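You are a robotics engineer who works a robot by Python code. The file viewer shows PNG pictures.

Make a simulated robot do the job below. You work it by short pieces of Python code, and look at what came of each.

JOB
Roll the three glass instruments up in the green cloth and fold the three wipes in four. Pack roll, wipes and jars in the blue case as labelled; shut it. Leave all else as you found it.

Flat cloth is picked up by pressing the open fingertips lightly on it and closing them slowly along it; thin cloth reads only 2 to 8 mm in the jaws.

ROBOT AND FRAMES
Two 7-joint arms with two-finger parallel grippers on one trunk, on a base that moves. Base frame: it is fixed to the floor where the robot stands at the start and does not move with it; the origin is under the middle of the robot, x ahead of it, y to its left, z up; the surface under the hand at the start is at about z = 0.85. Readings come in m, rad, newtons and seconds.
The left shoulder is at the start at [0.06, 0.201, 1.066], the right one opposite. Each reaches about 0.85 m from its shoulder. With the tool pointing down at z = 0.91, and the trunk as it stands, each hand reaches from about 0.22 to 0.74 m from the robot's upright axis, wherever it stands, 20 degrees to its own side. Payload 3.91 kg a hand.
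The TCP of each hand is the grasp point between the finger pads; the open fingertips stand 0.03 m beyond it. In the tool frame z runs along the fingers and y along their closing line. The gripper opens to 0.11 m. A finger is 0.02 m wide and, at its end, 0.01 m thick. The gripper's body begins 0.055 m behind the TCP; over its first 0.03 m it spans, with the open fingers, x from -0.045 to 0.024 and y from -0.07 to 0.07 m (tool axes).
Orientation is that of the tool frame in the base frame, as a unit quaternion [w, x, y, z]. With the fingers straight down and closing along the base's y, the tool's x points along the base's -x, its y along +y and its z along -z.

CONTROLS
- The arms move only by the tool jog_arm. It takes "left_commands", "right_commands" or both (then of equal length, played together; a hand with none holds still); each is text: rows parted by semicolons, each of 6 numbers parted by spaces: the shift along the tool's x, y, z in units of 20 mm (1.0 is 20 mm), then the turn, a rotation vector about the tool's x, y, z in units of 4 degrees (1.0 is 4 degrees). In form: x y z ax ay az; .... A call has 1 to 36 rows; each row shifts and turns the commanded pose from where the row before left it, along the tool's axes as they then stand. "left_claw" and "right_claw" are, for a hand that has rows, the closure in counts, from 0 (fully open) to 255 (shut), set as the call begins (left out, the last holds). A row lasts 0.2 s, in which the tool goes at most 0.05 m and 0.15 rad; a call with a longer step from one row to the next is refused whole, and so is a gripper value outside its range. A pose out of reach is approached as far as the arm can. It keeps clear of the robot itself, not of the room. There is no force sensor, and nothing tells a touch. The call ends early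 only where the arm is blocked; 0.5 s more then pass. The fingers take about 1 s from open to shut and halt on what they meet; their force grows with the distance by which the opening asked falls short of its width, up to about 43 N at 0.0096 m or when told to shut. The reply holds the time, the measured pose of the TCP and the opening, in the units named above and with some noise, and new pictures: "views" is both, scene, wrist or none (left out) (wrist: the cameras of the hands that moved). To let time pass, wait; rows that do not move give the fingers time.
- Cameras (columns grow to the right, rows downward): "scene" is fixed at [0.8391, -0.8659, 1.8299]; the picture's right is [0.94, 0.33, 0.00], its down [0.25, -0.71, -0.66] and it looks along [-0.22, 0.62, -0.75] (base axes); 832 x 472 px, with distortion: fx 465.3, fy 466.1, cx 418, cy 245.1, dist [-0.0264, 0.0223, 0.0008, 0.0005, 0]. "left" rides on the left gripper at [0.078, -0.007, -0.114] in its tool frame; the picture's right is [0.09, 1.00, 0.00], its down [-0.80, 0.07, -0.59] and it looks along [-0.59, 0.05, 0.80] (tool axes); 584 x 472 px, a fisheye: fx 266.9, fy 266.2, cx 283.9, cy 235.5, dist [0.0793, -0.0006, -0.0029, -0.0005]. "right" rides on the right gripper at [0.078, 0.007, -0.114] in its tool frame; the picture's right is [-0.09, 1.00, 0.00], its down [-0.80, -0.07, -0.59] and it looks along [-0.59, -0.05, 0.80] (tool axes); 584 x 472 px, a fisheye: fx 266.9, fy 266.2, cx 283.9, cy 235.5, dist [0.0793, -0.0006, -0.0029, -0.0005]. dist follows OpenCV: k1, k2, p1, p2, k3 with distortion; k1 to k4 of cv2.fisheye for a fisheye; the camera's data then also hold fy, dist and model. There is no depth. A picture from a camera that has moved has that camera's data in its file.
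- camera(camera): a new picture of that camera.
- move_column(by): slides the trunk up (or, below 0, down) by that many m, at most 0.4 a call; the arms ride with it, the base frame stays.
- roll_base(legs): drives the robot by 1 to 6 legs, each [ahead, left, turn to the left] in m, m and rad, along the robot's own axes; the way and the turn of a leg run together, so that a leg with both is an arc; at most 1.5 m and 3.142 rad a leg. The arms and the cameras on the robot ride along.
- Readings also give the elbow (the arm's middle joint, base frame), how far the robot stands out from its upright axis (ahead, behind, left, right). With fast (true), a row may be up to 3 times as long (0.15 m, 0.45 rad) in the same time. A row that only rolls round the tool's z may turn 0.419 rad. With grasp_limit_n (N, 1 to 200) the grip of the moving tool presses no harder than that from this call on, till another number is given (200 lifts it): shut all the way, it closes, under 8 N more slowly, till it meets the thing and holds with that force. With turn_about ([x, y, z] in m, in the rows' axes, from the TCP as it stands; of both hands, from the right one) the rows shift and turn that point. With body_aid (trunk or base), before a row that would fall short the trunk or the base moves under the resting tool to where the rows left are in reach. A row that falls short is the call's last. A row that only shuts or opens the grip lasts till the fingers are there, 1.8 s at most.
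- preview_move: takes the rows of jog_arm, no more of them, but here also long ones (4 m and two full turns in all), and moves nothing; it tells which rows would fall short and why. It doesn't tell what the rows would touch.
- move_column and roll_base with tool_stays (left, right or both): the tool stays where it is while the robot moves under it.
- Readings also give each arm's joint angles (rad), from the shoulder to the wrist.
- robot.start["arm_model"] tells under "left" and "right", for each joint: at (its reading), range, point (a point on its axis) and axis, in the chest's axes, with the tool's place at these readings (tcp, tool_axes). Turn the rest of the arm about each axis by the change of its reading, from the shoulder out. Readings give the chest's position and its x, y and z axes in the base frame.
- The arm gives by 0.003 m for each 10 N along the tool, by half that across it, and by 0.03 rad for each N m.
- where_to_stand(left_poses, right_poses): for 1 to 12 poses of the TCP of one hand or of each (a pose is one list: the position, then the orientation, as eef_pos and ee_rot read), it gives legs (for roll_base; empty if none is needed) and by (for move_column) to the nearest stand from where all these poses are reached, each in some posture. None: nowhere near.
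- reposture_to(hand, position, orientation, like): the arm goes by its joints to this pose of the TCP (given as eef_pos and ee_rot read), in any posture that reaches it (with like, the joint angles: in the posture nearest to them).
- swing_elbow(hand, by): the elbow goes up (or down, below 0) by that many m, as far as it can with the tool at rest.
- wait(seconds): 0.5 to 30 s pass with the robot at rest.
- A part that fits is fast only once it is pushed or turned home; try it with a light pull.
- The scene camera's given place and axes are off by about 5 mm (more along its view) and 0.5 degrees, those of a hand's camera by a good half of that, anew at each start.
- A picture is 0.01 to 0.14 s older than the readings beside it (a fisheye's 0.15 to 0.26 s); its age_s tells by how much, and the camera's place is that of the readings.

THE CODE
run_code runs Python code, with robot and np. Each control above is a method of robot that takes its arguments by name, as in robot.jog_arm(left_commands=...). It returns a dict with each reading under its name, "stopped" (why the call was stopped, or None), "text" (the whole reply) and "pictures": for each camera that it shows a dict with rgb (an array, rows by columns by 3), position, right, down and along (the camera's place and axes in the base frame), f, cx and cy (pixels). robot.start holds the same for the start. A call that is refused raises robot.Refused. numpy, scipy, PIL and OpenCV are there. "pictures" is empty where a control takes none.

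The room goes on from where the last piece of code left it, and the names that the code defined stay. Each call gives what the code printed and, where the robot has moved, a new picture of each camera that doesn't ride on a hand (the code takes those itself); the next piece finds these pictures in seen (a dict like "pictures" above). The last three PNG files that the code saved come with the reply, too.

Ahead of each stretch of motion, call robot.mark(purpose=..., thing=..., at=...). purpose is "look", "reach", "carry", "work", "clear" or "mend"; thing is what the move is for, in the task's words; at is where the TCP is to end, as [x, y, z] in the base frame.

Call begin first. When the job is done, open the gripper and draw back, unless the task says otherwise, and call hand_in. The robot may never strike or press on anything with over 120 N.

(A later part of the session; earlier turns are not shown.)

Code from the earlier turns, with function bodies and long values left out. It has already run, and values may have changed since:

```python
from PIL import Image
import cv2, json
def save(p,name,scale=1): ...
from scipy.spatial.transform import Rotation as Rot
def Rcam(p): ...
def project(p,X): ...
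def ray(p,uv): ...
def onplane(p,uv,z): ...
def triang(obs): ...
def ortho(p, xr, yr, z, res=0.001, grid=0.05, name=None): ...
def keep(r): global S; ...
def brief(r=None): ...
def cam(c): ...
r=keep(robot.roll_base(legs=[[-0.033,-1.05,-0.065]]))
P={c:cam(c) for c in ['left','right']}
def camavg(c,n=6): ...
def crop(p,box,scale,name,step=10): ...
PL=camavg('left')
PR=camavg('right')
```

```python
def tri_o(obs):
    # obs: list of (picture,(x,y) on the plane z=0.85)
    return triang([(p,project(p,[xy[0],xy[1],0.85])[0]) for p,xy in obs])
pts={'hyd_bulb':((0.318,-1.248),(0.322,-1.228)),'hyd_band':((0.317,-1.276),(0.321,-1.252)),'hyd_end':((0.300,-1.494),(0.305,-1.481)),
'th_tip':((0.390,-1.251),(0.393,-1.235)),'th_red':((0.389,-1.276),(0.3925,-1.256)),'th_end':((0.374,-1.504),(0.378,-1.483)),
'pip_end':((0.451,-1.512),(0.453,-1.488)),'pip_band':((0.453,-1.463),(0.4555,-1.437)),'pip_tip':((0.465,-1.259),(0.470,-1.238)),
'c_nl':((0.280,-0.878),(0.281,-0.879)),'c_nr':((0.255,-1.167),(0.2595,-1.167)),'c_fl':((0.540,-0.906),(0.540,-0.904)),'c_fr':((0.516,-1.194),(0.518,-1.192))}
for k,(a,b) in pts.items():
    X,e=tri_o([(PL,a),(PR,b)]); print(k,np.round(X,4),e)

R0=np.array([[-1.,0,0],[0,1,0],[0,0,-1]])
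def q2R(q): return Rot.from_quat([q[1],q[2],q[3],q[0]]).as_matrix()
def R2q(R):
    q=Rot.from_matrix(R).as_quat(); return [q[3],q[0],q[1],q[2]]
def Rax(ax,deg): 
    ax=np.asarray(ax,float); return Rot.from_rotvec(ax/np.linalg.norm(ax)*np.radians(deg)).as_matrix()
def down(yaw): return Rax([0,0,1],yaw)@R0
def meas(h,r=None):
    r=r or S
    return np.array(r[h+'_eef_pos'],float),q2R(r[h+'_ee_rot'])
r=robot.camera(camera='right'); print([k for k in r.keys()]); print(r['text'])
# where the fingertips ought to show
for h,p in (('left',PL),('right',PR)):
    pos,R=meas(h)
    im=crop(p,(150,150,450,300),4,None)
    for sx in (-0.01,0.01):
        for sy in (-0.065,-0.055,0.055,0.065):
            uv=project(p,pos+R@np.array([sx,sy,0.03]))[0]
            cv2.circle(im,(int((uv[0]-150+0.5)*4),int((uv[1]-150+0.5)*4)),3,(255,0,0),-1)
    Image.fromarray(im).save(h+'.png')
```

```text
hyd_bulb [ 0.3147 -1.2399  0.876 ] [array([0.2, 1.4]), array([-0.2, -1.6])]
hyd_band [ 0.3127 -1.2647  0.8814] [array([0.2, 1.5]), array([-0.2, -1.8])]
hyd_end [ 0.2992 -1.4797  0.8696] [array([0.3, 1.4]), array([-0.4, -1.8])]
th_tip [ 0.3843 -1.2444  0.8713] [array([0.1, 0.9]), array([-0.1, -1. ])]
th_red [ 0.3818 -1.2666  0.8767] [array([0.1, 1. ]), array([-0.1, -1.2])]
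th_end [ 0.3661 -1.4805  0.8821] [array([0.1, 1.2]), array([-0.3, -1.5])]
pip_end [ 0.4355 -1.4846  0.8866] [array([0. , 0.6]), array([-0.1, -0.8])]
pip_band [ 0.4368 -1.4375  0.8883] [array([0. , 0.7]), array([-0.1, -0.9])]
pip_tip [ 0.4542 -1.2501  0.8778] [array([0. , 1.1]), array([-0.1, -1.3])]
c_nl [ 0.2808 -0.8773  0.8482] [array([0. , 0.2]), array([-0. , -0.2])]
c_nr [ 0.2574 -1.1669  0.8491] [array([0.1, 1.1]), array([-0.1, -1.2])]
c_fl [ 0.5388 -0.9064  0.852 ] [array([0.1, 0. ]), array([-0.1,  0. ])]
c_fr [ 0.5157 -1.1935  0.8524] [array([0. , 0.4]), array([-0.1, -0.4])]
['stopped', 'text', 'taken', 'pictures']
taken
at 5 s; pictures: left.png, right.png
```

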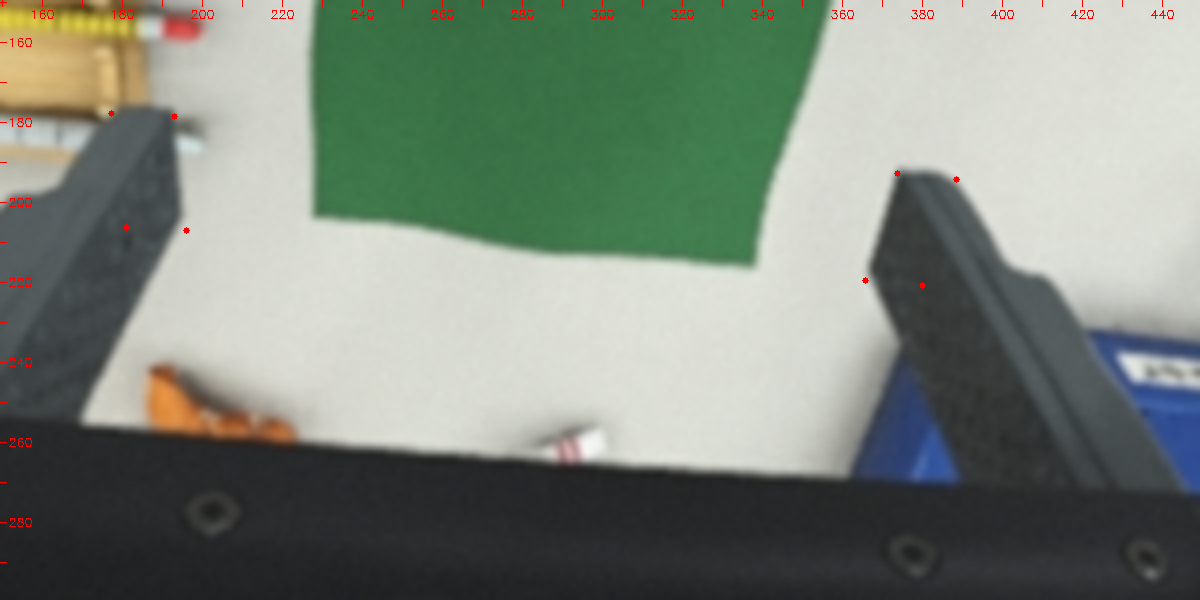

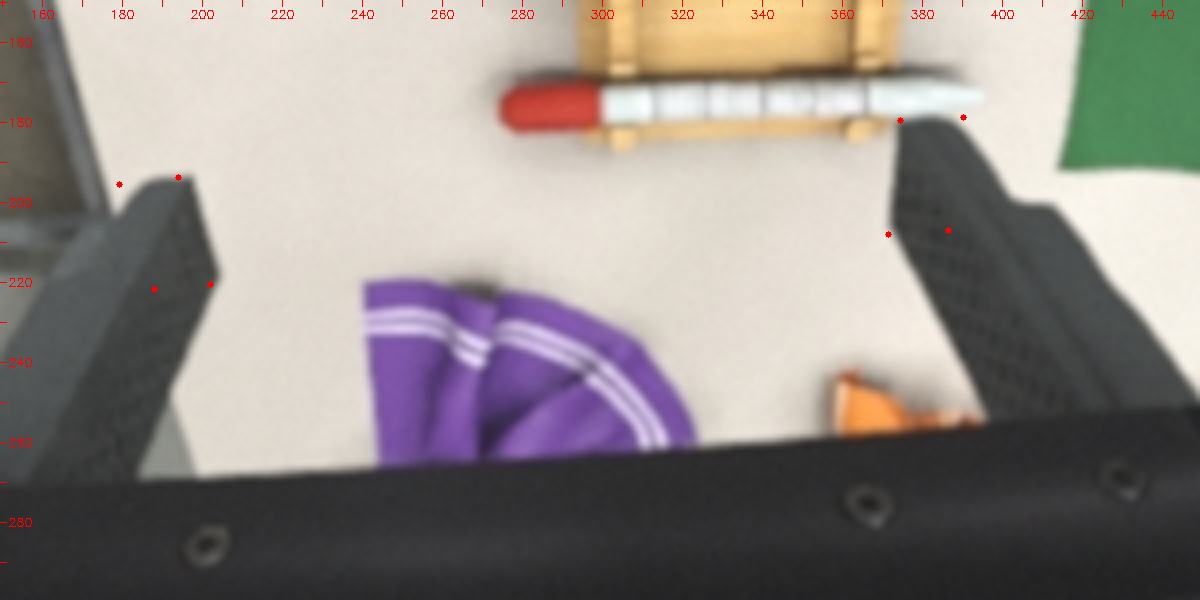

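```python
CMD={h:meas(h) for h in ('left','right')}
def sync(h=None):
    for k in ([h] if h else ['left','right']): CMD[k]=meas(k)
def claw(w): return int(np.clip(round(255*(1-w/0.11)),0,255))
def sample(W,v=0.2,w=0.65,smooth=0.4,hold=0):
    # W: {hand:[(pos,R),...]} with equally many waypoints; v: number or one per stretch
    hs=list(W); n=len(W[hs[0]]); vs=v if hasattr(v,'__len__') else [v]*n
    full={}
    for h in hs:
        L=[CMD[h]]
        for p,R in W[h]: L.append((L[-1][0] if p is None else np.asarray(p,float),L[-1][1] if R is None else R))
        full[h]=L
    T=[0]
    for k in range(n):
        t=0.02
        for h in hs:
            a,b=full[h][k],full[h][k+1]
            t=max(t,np.linalg.norm(b[0]-a[0])/vs[k],Rot.from_matrix(a[1].T@b[1]).magnitude()/w)
        T.append(T[-1]+t)
    T=np.array(T); N=max(1,int(np.ceil((T[-1]+smooth)/0.2-1e-6)))
    T=T*(N*0.2-smooth)/T[-1]
    out={}
    from scipy.spatial.transform import Slerp
    for h in hs:
        ps=np.array([x[0] for x in full[h]]); sl=Slerp(T,Rot.from_matrix(np.array([x[1] for x in full[h]])))
        L=[]
        for i in range(1,N+1):
            ts=np.clip(i*0.2-np.linspace(0,smooth,21),0,T[-1])
            p=np.array([np.interp(ts,T,ps[:,j]).mean() for j in range(3)])
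            L.append((p,sl(ts).mean().as_matrix()))
        L[-1]=full[h][-1]
        out[h]=L+[L[-1]]*hold
    return out
def rows(start,L):
    p,R=start; s=[]
    for q,Q in L:
        d=R.T@(q-p)/0.02; a=np.degrees(Rot.from_matrix(R.T@Q).as_rotvec())/4
        s.append(' '.join('%.4f'%x for x in np.r_[d,a])); p,R=q,Q
    return '; '.join(s)
def prev(W,**k):
    o=sample(W,**k); kw={}
    for h in o:
        L=o[h]
        if len(L)>36: L=[L[i] for i in np.linspace(0,len(L)-1,36).round().astype(int)]
        kw[h+'_commands']=rows(CMD[h],L)
    r=robot.preview_move(**kw); print('preview',len(list(o.values())[0]),'rows:',r['text']); return r
def play(o,lw=None,rw=None,quiet=False,**kw):
    hs=list(o); N=len(o[hs[0]])
    for i in range(0,N,36):
        a=dict(kw)
        for h in hs:
            a[h+'_commands']=rows(CMD[h],o[h][i:i+36])
        if lw is not None and i==0: a['left_claw']=claw(lw)
        if rw is not None and i==0: a['right_claw']=claw(rw)
        r=keep(robot.jog_arm(**a))
        for h in hs: CMD[h]=o[h][i:i+36][-1]
        if r['stopped']:
            print('STOPPED',r['stopped']); print(r['text']); sync(); raise RuntimeError('stopped')
    if not quiet:
        for h in hs:
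            p,R=meas(h)
            print('t=%.1f'%S['clock'],h,'at',np.round(p,4),'err mm',np.round((p-CMD[h][0])*1000,1),'deg',np.round(np.degrees(Rot.from_matrix(R@CMD[h][1].T).as_rotvec()),1),'w',S[h+'_gripper_width'])
    return S
def go(left=None,right=None,v=0.2,w=0.65,smooth=0.4,hold=0,lw=None,rw=None,**kw):
    W={}
    if left is not None: W['left']=left
    if right is not None: W['right']=right
    return play(sample(W,v,w,smooth,hold),lw,rw,**kw)
def grip(lw=None,rw=None,n=1,**kw):
    o={}
    if lw is not None: o['left']=[CMD['left']]*n
    if rw is not None: o['right']=[CMD['right']]*n
    return play(o,lw,rw,**kw)
TA=-3.65  # table's turn, degrees
W={'right':[([0.309,-1.335,0.975],down(90+TA))],'left':[([0.36,-0.84,1.16],down(-90+TA))]}
prev(W)
```

```text
preview 15 rows: every row is in reach
at 5 s; pictures: scene
```

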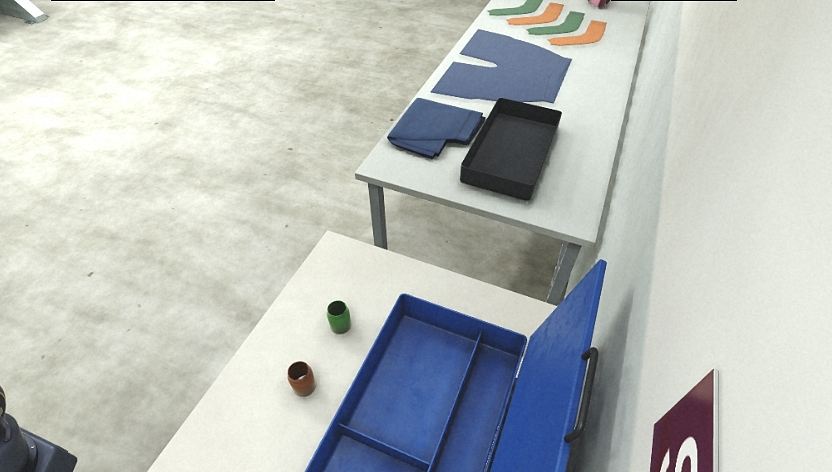

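```python
robot.mark(purpose='reach',thing='glass instrument (hydrometer)',at=[0.309,-1.335,0.90])
go(**W,rw=0.05,lw=0.05)
print(S['text'])
PL2=camavg('left'); PR2=camavg('right')
save(PL2,'left.png',2); save(PR2,'right.png',2)
ortho(PL2,(0.2,1.0),(-1.7,-0.5),0.85,0.0008,0.1,'o1.png')
```

```text
t=9.5 left at [ 0.3596 -0.8398  1.1605] err mm [-0.4  0.2  0.5] deg [0.1 0.1 0.1] w 0.05
t=9.5 right at [ 0.3082 -1.3354  0.9755] err mm [-0.8 -0.4  0.5] deg [-0.2  0.   0.2] w 0.0505
clock: 9.5
left_eef_pos: [0.3596, -0.8398, 1.1605]
left_ee_rot: [-0.001, 0.729, 0.685, 0.0]
left_gripper_width: 0.05
left_joint angles: [-0.429, 0.141, -0.194, 1.587, -0.314, 1.504, -1.326]
left_elbow: [0.062, -0.745, 1.387]
right_eef_pos: [0.3082, -1.3354, 0.9755]
right_ee_rot: [-0.001, -0.686, 0.728, -0.001]
right_gripper_width: 0.0505
right_joint angles: [0.272, 0.208, 0.175, 2.04, -0.492, 0.92, -1.342]
right_elbow: [0.062, -1.376, 1.37]
left joints allow a turn about the tool's z of: [1.571, -4.363]
right joints allow a turn about the tool's z of: [4.538, -1.745]
trunk travel left (down, up): [-0.51, 0.08]
robot x, y, heading: [-0.0527, -1.0374, -0.039]
stands out: [0.46, 0.29, 0.37, 0.4]
chest position: [-0.0513, -1.0393, 1.0655]
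chest axes: [[0.9993, -0.0376, -0.0013], [0.0376, 0.9993, 0.0002], [0.0013, -0.0002, 1.0]]
at 10 s; pictures: scene, left.png, right.png, o1.png
```

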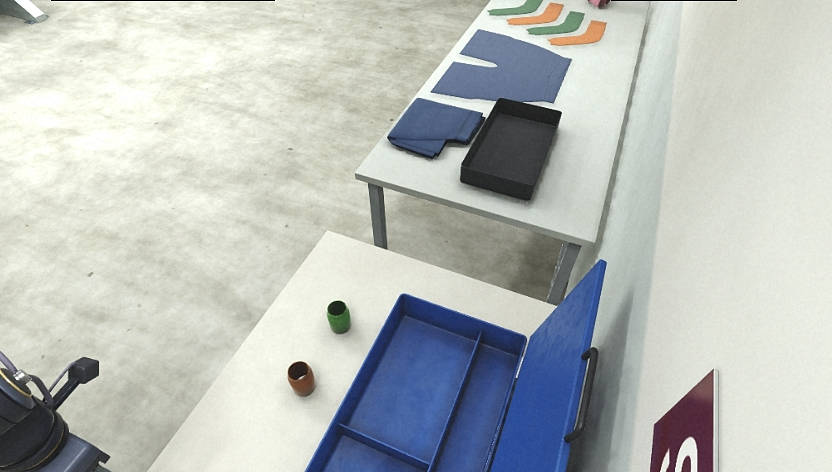

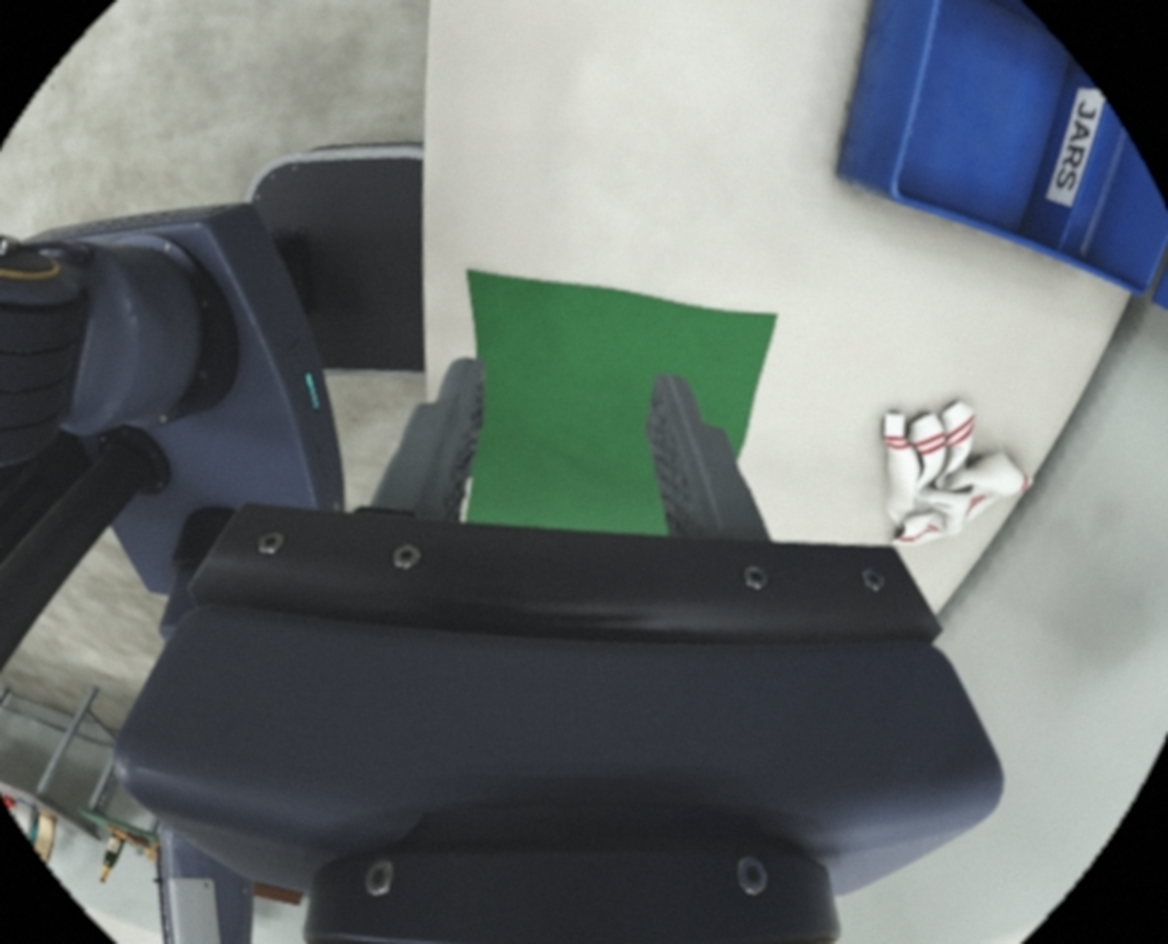

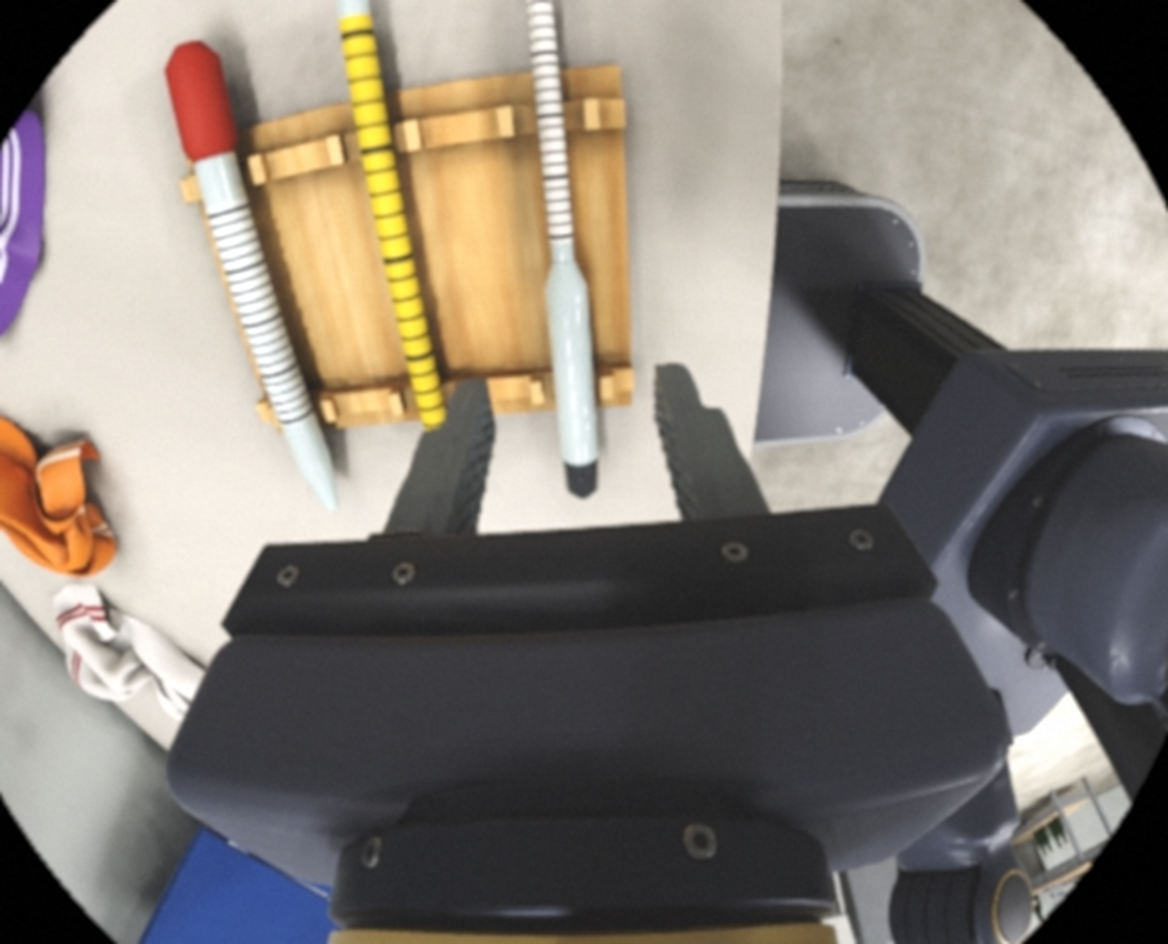

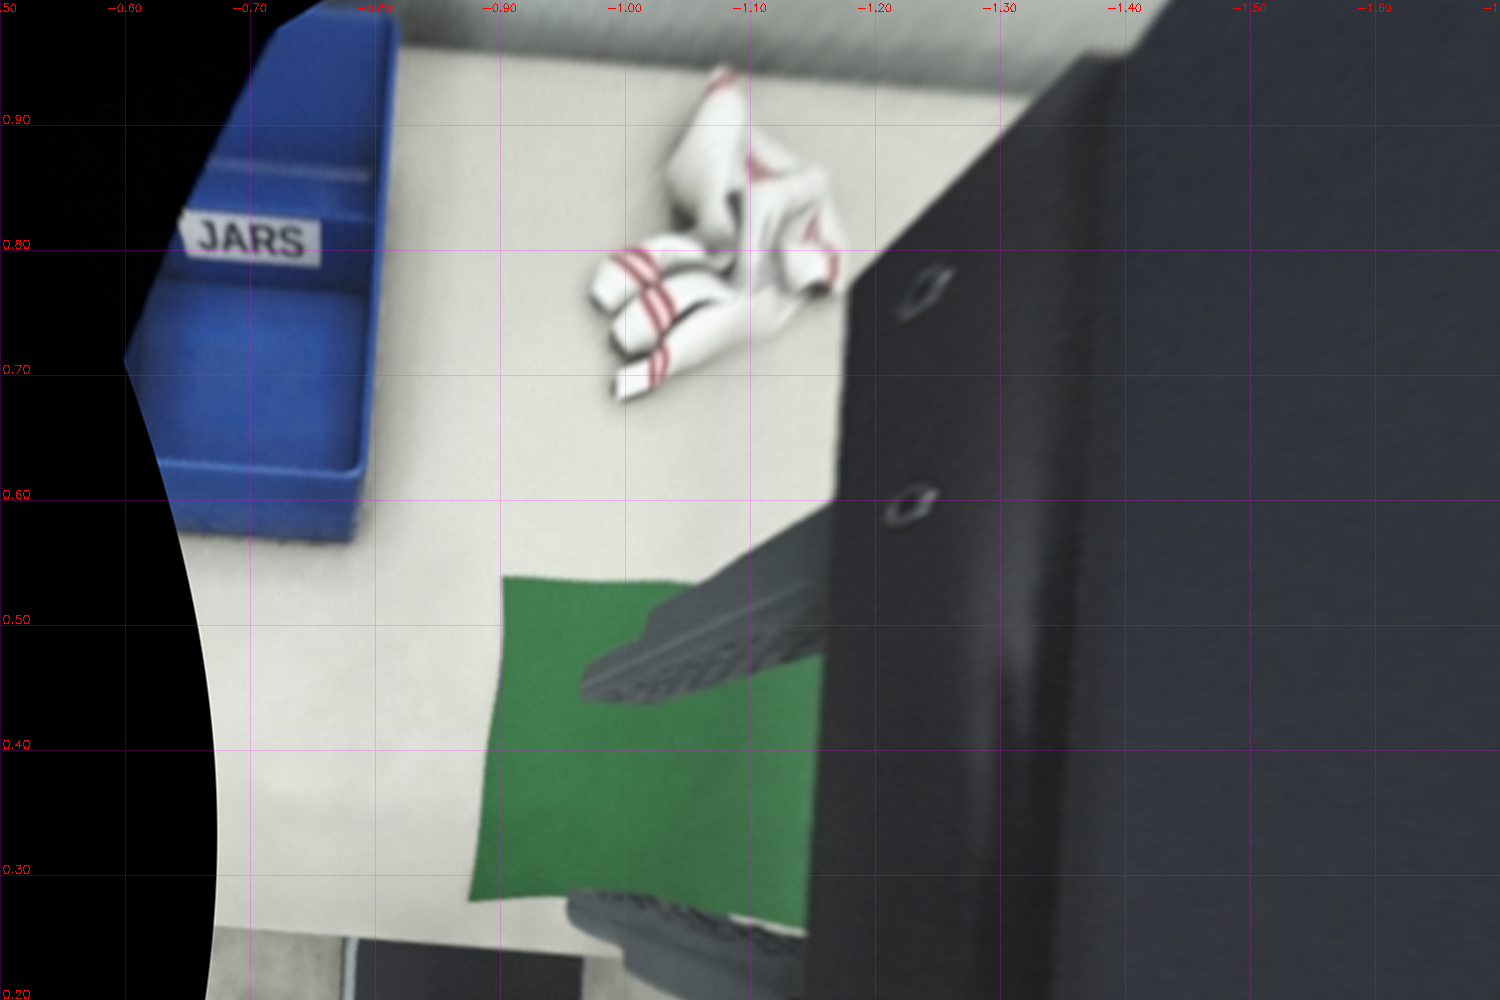

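```python
ims=[ortho(p,(0.27,0.48),(-1.52,-1.20),0.878,0.0004,0.02,None) for p in (PL,PR,PR2)]
Image.fromarray(np.vstack(ims)).save('o1.png')
```

```text
at 10 s; pictures: o1.png
```

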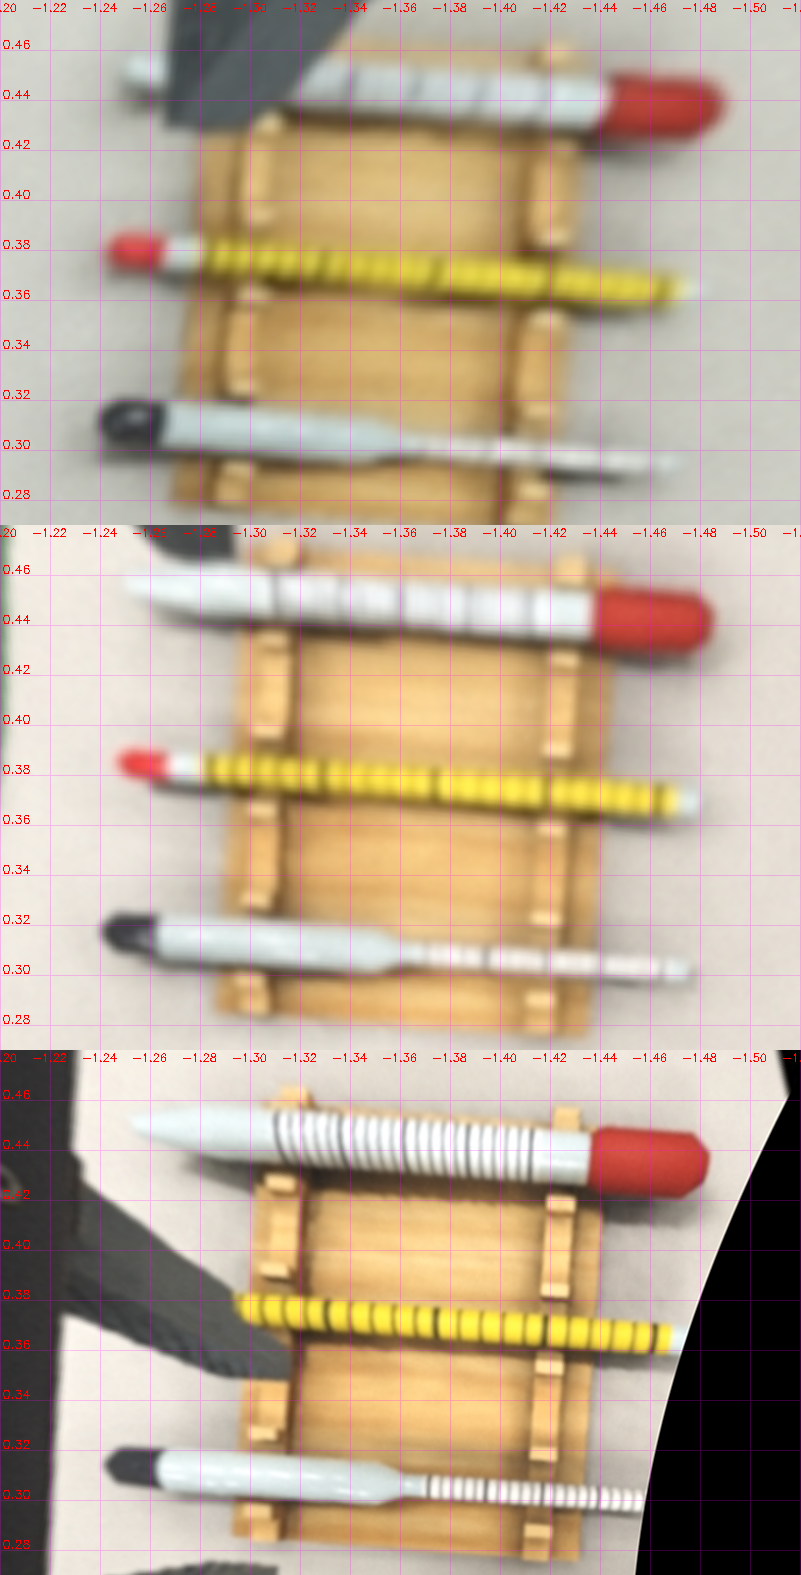

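```python
from scipy.optimize import least_squares
NOM={'left':None,'right':None}
def tag(p,h,r):
    p['hand']=h; p['tool']=meas(h,r); p['raw']={k:np.array(p[k]) for k in ('position','right','down','along')}; return p
S_stand1={'left_eef_pos':[0.2552,-1.0634,1.3215],'left_ee_rot':[-0.001,0.019,1.0,0.0],'right_eef_pos':[0.3168,-1.4525,1.2295],'right_ee_rot':[-0.002,0.018,1.0,0.002]}
tag(PL,'left',S_stand1); tag(PR,'right',S_stand1); tag(PL2,'left',S); tag(PR2,'right',S)
def corr(p,c):
    q=dict(p); raw=p['raw']; Rc=np.stack([raw['right'],raw['down'],raw['along']],0)
    Rn=Rot.from_rotvec(c[3:]).as_matrix()@Rc
    q['position']=raw['position']+Rc.T@c[:3]; q['right'],q['down'],q['along']=Rn; return q
def o2uv(p,col,row,x1=0.48,y1=-1.20,res=0.0004,z=0.878): return project(p,[x1-row*res,y1-col*res,z])[0]
F={'A':((533,489),(540,474),(538,482)),'B':((540,409),(546,393),(543,403)),'C':((548,319),(551,303),(549,316)),'D':((551,237),(556,224),(554,240)),
'E':(None,(565,134),(561,153)),'F':((244,387),(255,373),(262,383)),'G':((259,214),(268,205),(274,219)),'H':((268,122),(274,115),(280,133)),'tick':((437,272),(436,258),(436,272))}
OBS=[]
for k,v in F.items():
    OBS.append((k,[(p,o2uv(p,*cr)) for p,cr in zip((PL,PR,PR2),v) if cr]))
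def pz(p,xy): return (p,project(p,[xy[0],xy[1],0.85])[0])
OBS.append(('c_nl',[pz(PL,(0.280,-0.878)),pz(PR,(0.281,-0.879)),pz(PL2,(0.2792,-0.8748))]))
OBS.append(('c_fl',[pz(PL,(0.540,-0.906)),pz(PR,(0.540,-0.904)),pz(PL2,(0.5392,-0.9012))]))
OBS.append(('c_nr',[pz(PL,(0.255,-1.167)),pz(PR,(0.2595,-1.167))]))
OBS.append(('c_fr',[pz(PL,(0.516,-1.194)),pz(PR,(0.518,-1.192))]))
TIP=[(PL,(0.01,-0.055,0.03),(192.5,177)),(PL,(0.01,0.055,0.03),(374,192)),(PR,(0.01,-0.055,0.03),(197.5,194)),(PR,(0.01,0.055,0.03),(374,179.3))]
def resid(x):
    C={'left':x[:6],'right':x[6:12]}; out=[]
    for h in C: out+=list(C[h][:3]/0.003)+list(C[h][3:]/0.005)
    for i,(k,ob) in enumerate(OBS):
        X=x[12+3*i:15+3*i]
        for p,uv in ob: out+=list((project(corr(p,C[p['hand']]),X)[0]-uv)/0.5)
    for p,t,uv in TIP:
        out+=list((project(corr(p,C[p['hand']]),p['tool'][0]+p['tool'][1]@np.array(t))[0]-uv)/1.0)
    return np.array(out)
x0=np.r_[np.zeros(12),np.concatenate([triang(ob)[0] for k,ob in OBS])]
sol=least_squares(resid,x0,x_scale=0.001)
CAL={'left':sol.x[:6],'right':sol.x[6:12]}
print(np.round(sol.x[:12]*1000,1), np.sqrt(np.mean(sol.fun[12:]**2)),np.sqrt(np.mean(resid(x0)[12:]**2)))
for i,(k,ob) in enumerate(OBS): print(k,np.round(sol.x[12+3*i:15+3*i],4))
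ims=[ortho(corr(p,CAL[p['hand']]),(0.27,0.48),(-1.52,-1.20),0.878,0.0004,0.02,None) for p in (PL,PR,PR2)]
Image.fromarray(np.vstack(ims)).save('o1.png')
def look(h,n=5):
    p=tag(camavg(h,n),h,S); return corr(p,CAL[h])
```

```text
[-0.3  0.7  0.9 -0.9 -3.8  3.6 -0.5  1.4 -3.3 -5.3  5.  -0.8] 0.2602281393972016 1.9852271596498332
A [ 0.2878 -1.4174  0.8699]
B [ 0.321  -1.4197  0.8696]
C [ 0.3576 -1.4223  0.8706]
D [ 0.3906 -1.4246  0.8684]
E [ 0.4281 -1.4279  0.8675]
F [ 0.33   -1.3004  0.8679]
G [ 0.3994 -1.306   0.8686]
H [ 0.4357 -1.3089  0.8692]
tick [ 0.3751 -1.3755  0.8738]
c_nl [ 0.2797 -0.8765  0.8477]
c_fl [ 0.5416 -0.9023  0.8459]
c_nr [ 0.2567 -1.1665  0.8482]
c_fr [ 0.5181 -1.1925  0.8467]
at 10 s; pictures: o1.png
```

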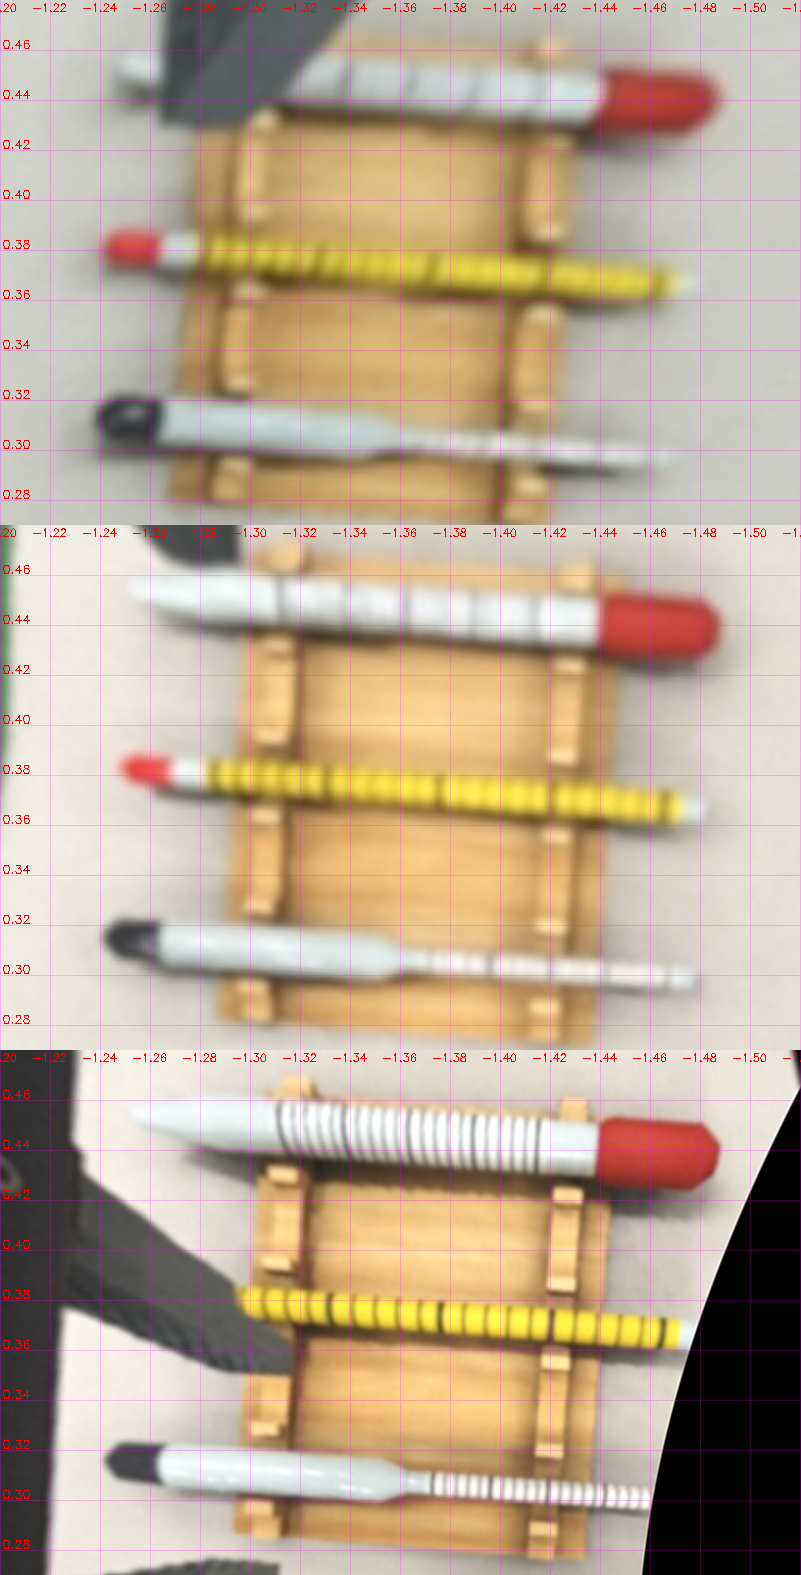

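```python
robot.mark(purpose='reach',thing='glass instrument (hydrometer)',at=[0.3095,-1.332,0.894])
go(right=[([0.3095,-1.332,0.894],down(86))],v=0.1,rw=0.04)
grip(rw=0.0,grasp_limit_n=8)
p=look('right'); crop(p,(150,60,450,280),4,'right.png')
```

```text
t=11.2 right at [ 0.3087 -1.332   0.8939] err mm [-0.8  0.  -0.1] deg [ 0.2 -0.2  0. ] w 0.0405
t=13.6 right at [ 0.3088 -1.3322  0.8947] err mm [-0.7 -0.2  0.7] deg [-0.2  0.   0. ] w 0.0173
at 14 s; pictures: scene, right.png
```

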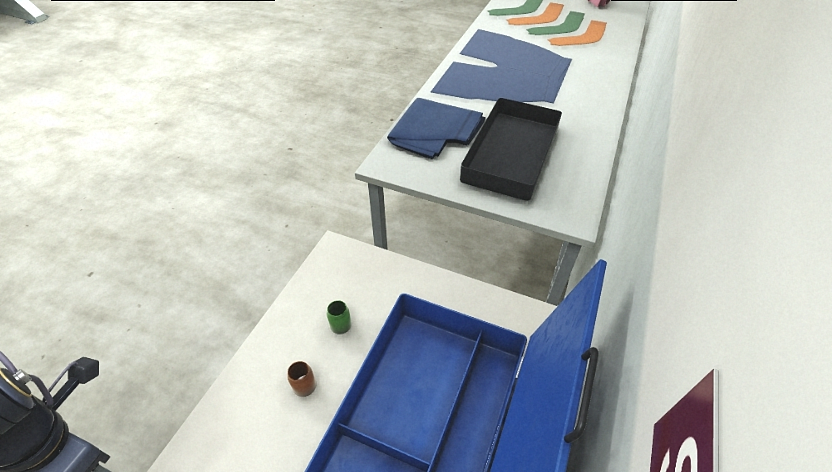

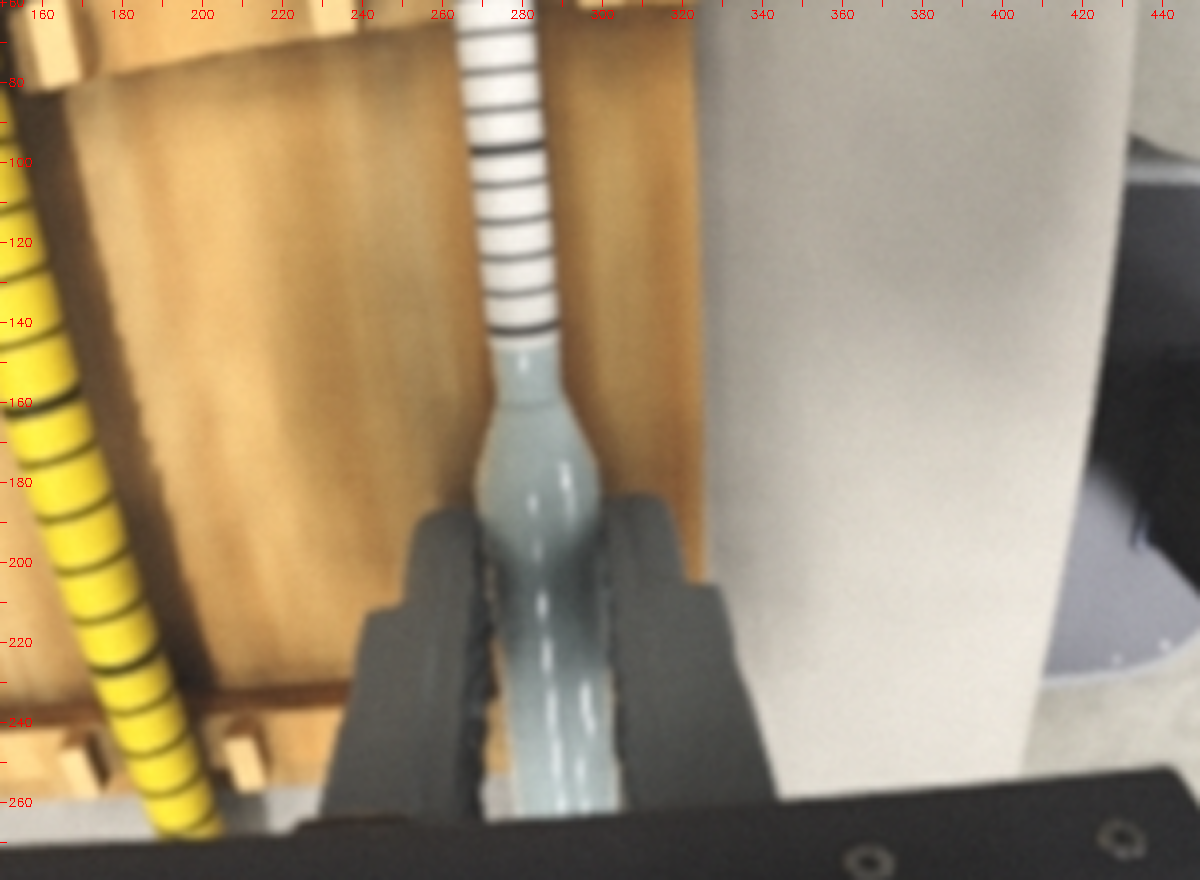

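```python
PR3=p; PR2c=corr(PR2,CAL['right']); PRc=corr(PR,CAL['right']); PLc=corr(PL,CAL['left'])
print(triang([(PR3,(159.5,160)),(PR2c,o2uv(PR2,436,272)),(PRc,o2uv(PR,436,258))]))
U=np.array([np.cos(np.radians(5)),-np.sin(np.radians(5)),0]); Wv=np.array([np.sin(np.radians(5)),np.cos(np.radians(5)),0]); Z=np.array([0,0,1.])
O=np.array([0.275,-1.027,0])
def G(u,w,z): return O+u*U+w*Wv+z*Z
t=G(0.067,0.027,0.882)
robot.mark(purpose='carry',thing='glass instrument (hydrometer)',at=t.tolist())
go(right=[([0.3095,-1.332,0.945],None),(t+[0,0,0.06],down(85)),(t+[0,0,0.012],None),(t,None)],v=[0.12,0.2,0.1,0.04])
p=look('right'); crop(p,(100,0,500,280),3,'right.png')
pl=look('left'); crop(pl,(180,100,420,280),4,'left.png')
```

```text
(array([ 0.37625713, -1.37469953,  0.87028216]), [array([-0.8, -0.7]), array([0.1, 0.1]), array([ 0.2, -0.1])])
t=17.4 right at [ 0.3432 -1.005   0.8828] err mm [-0.9  0.9  0.8] deg [-0.3  0.  -0.1] w 0.0173
at 17 s; pictures: scene, right.png, left.png
```

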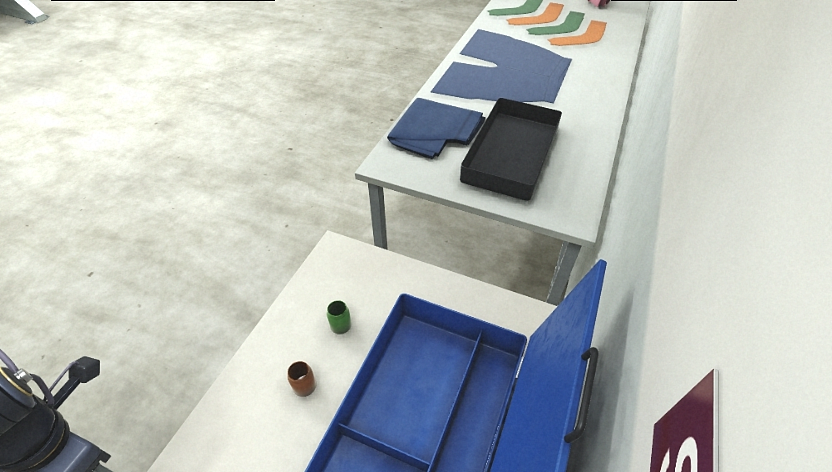

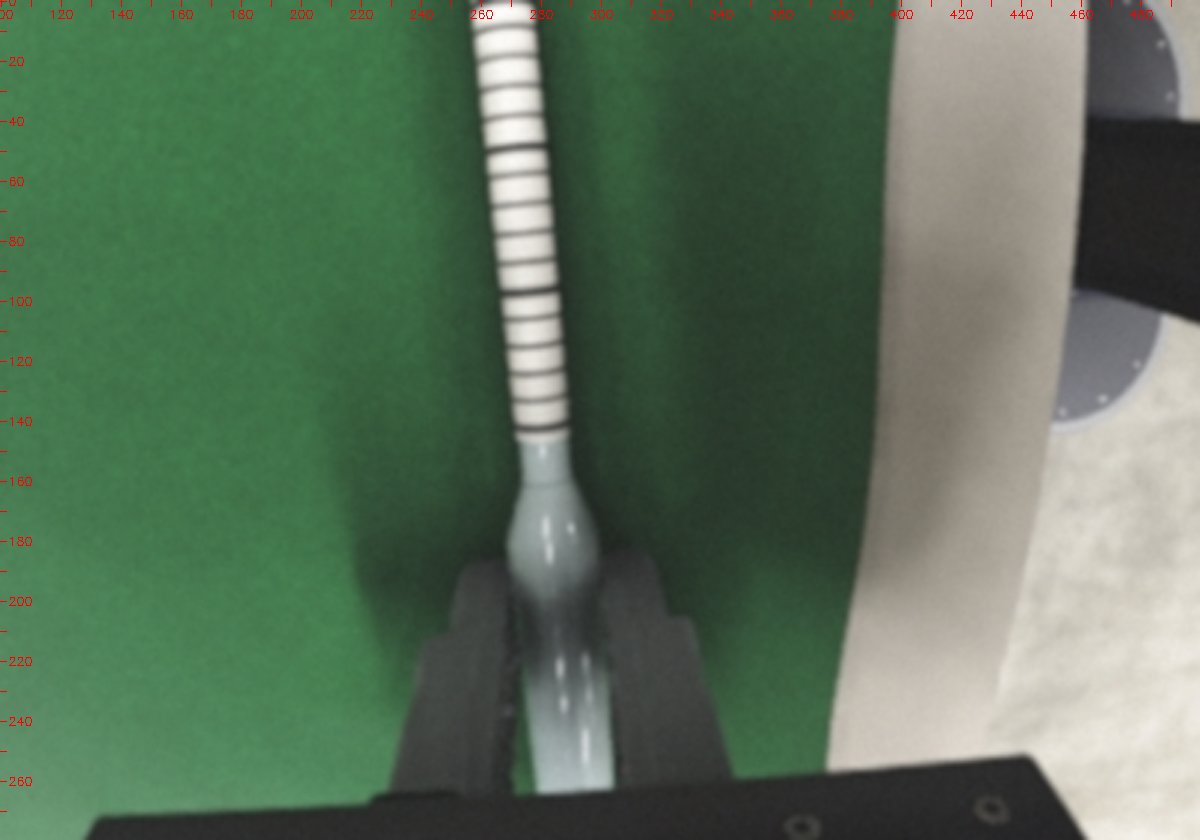

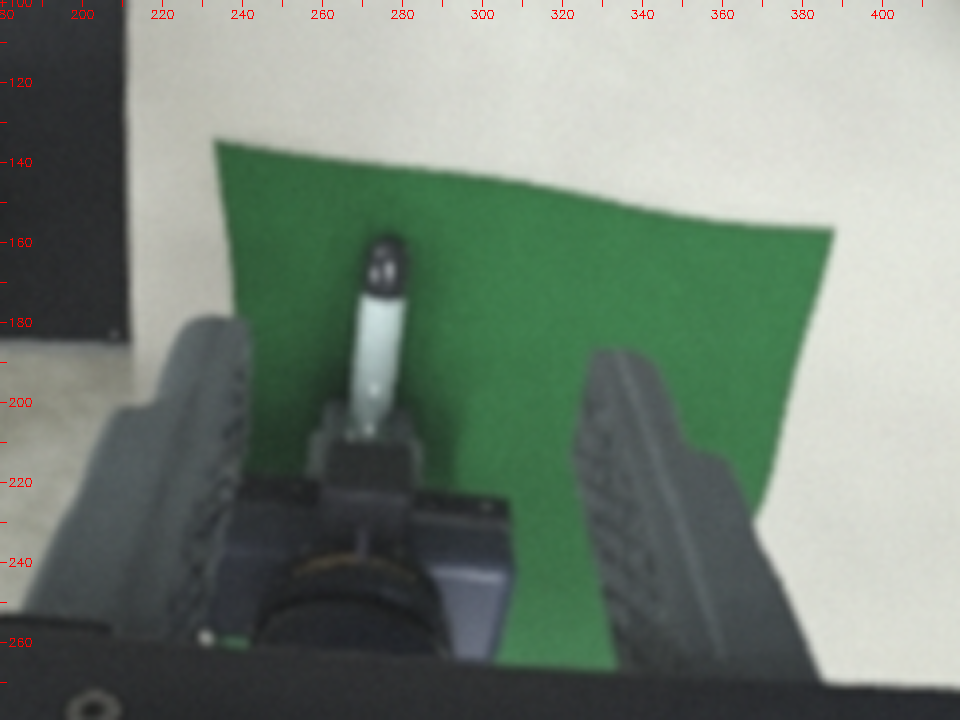

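```python
PR4=p; PL4=pl
def edge_x(p,z,ys,x0=0.20,x1=0.262):
    xs=np.arange(x0,x1,0.0002); out=[]
    for y in ys:
        prof=0
        for dy in np.linspace(-0.006,0.006,7):
            uv=project(p,np.stack([xs-dy*-0.064,np.full_like(xs,y+dy),np.full_like(xs,z)],1)).astype(np.float32)
            prof=prof+cv2.remap(p['rgb'].astype(np.float32).mean(2),uv[:,0][None],uv[:,1][None],cv2.INTER_LINEAR)[0]
        from scipy.ndimage import gaussian_filter1d
        g=gaussian_filter1d(prof,5,order=1); out.append(xs[np.argmax(g[10:-10])+10])
    return np.round(out,4)
for z in (0.842,0.846,0.85):
    print(z,'R4',edge_x(PR4,z,[-1.08,-1.1],x1=0.25),'L',edge_x(PLc,z,[-1.08,-1.1],x1=0.25),'R',edge_x(PRc,z,[-1.08,-1.1],x1=0.25))
    print(z,'R3',edge_x(PR3,z,[-1.33,-1.35],x0=0.19,x1=0.24),'L',edge_x(PLc,z,[-1.33,-1.35],x0=0.19,x1=0.24),'R',edge_x(PRc,z,[-1.33,-1.35],x0=0.19,x1=0.24),'R2',edge_x(PR2c,z,[-1.33,-1.35],x0=0.19,x1=0.24))
```

```text
0.842 R4 [0.2266 0.2252] L [0.2282 0.2262] R [0.2294 0.228 ]
0.842 R3 [0.2102 0.2088] L [0.2088 0.2078] R [0.2108 0.209 ] R2 [0.2104 0.2088]
0.846 R4 [0.2292 0.2278] L [0.228 0.226] R [0.2298 0.2284]
0.846 R3 [0.2124 0.211 ] L [0.2084 0.2076] R [0.211  0.2092] R2 [0.2118 0.2104]
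0.85 R4 [0.2318 0.2304] L [0.2276 0.2256] R [0.2302 0.2288]
0.85 R3 [0.2146 0.2132] L [0.2082 0.2072] R [0.2114 0.2096] R2 [0.2134 0.2118]
at 17 s; pictures: none, as the robot has not moved
```

```python
for z in (0.879,0.877):
    go(right=[(np.r_[t[:2],z],None)],v=0.03,smooth=0.1)
    if meas('right')[0][2]-z>0.0016: break
p=look('right'); crop(p,(100,0,500,280),3,'right.png')
print(np.abs(p['rgb'][20:200,250:310].astype(float)-PR4['rgb'][20:200,250:310]).mean())
```

```text
t=18.0 right at [ 0.3435 -1.0045  0.8823] err mm [-0.6  1.4  3.3] deg [-0.2 -0.1  0.1] w 0.0173
1.716327160493827
at 18 s; pictures: scene, right.png
```

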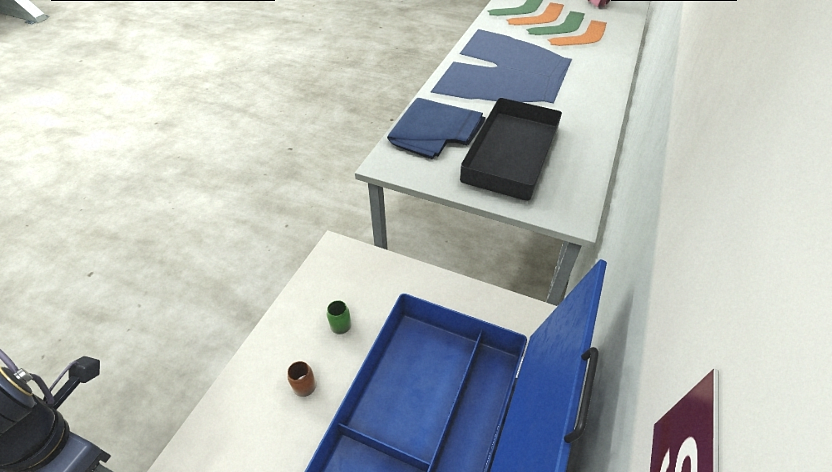

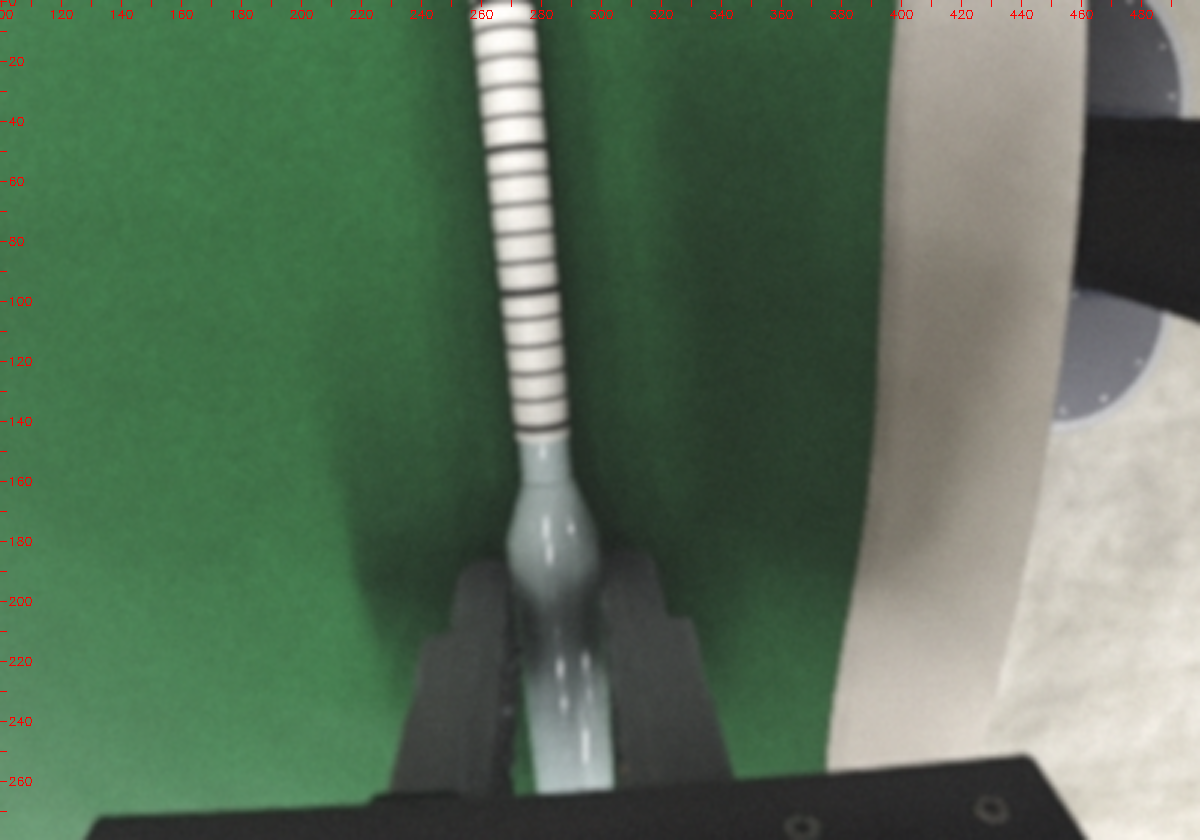

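```python
robot.mark(purpose='clear',thing='glass instrument (hydrometer)',at=(t+[0,0,0.05]).tolist())
go(right=[(np.r_[t[:2],0.8825],None)],v=0.03,smooth=0.1,rw=0.032,hold=2)
g=np.array([0.379,-1.361,0.8915])
robot.mark(purpose='reach',thing='glass instrument (thermometer)',at=g.tolist())
go(right=[(np.r_[t[:2],0.95],None),(np.r_[g[:2],0.955],down(86)),(np.r_[g[:2],0.91],None),(g,None)],v=[0.12,0.22,0.12,0.06])
p=look('right'); crop(p,(100,0,500,280),3,'right.png')
pl=look('left'); ortho(pl,(0.2,0.6),(-1.25,-0.85),0.857,0.0005,0.05,'left.png')
```

```text
t=18.8 right at [ 0.3431 -1.005   0.8828] err mm [-1.   0.9  0.3] deg [-0.4  0.1  0.1] w 0.0323
t=22.5 right at [ 0.378  -1.3616  0.8921] err mm [-1.  -0.6  0.6] deg [0.1 0.1 0. ] w 0.0323
at 23 s; pictures: scene, right.png, left.png
```

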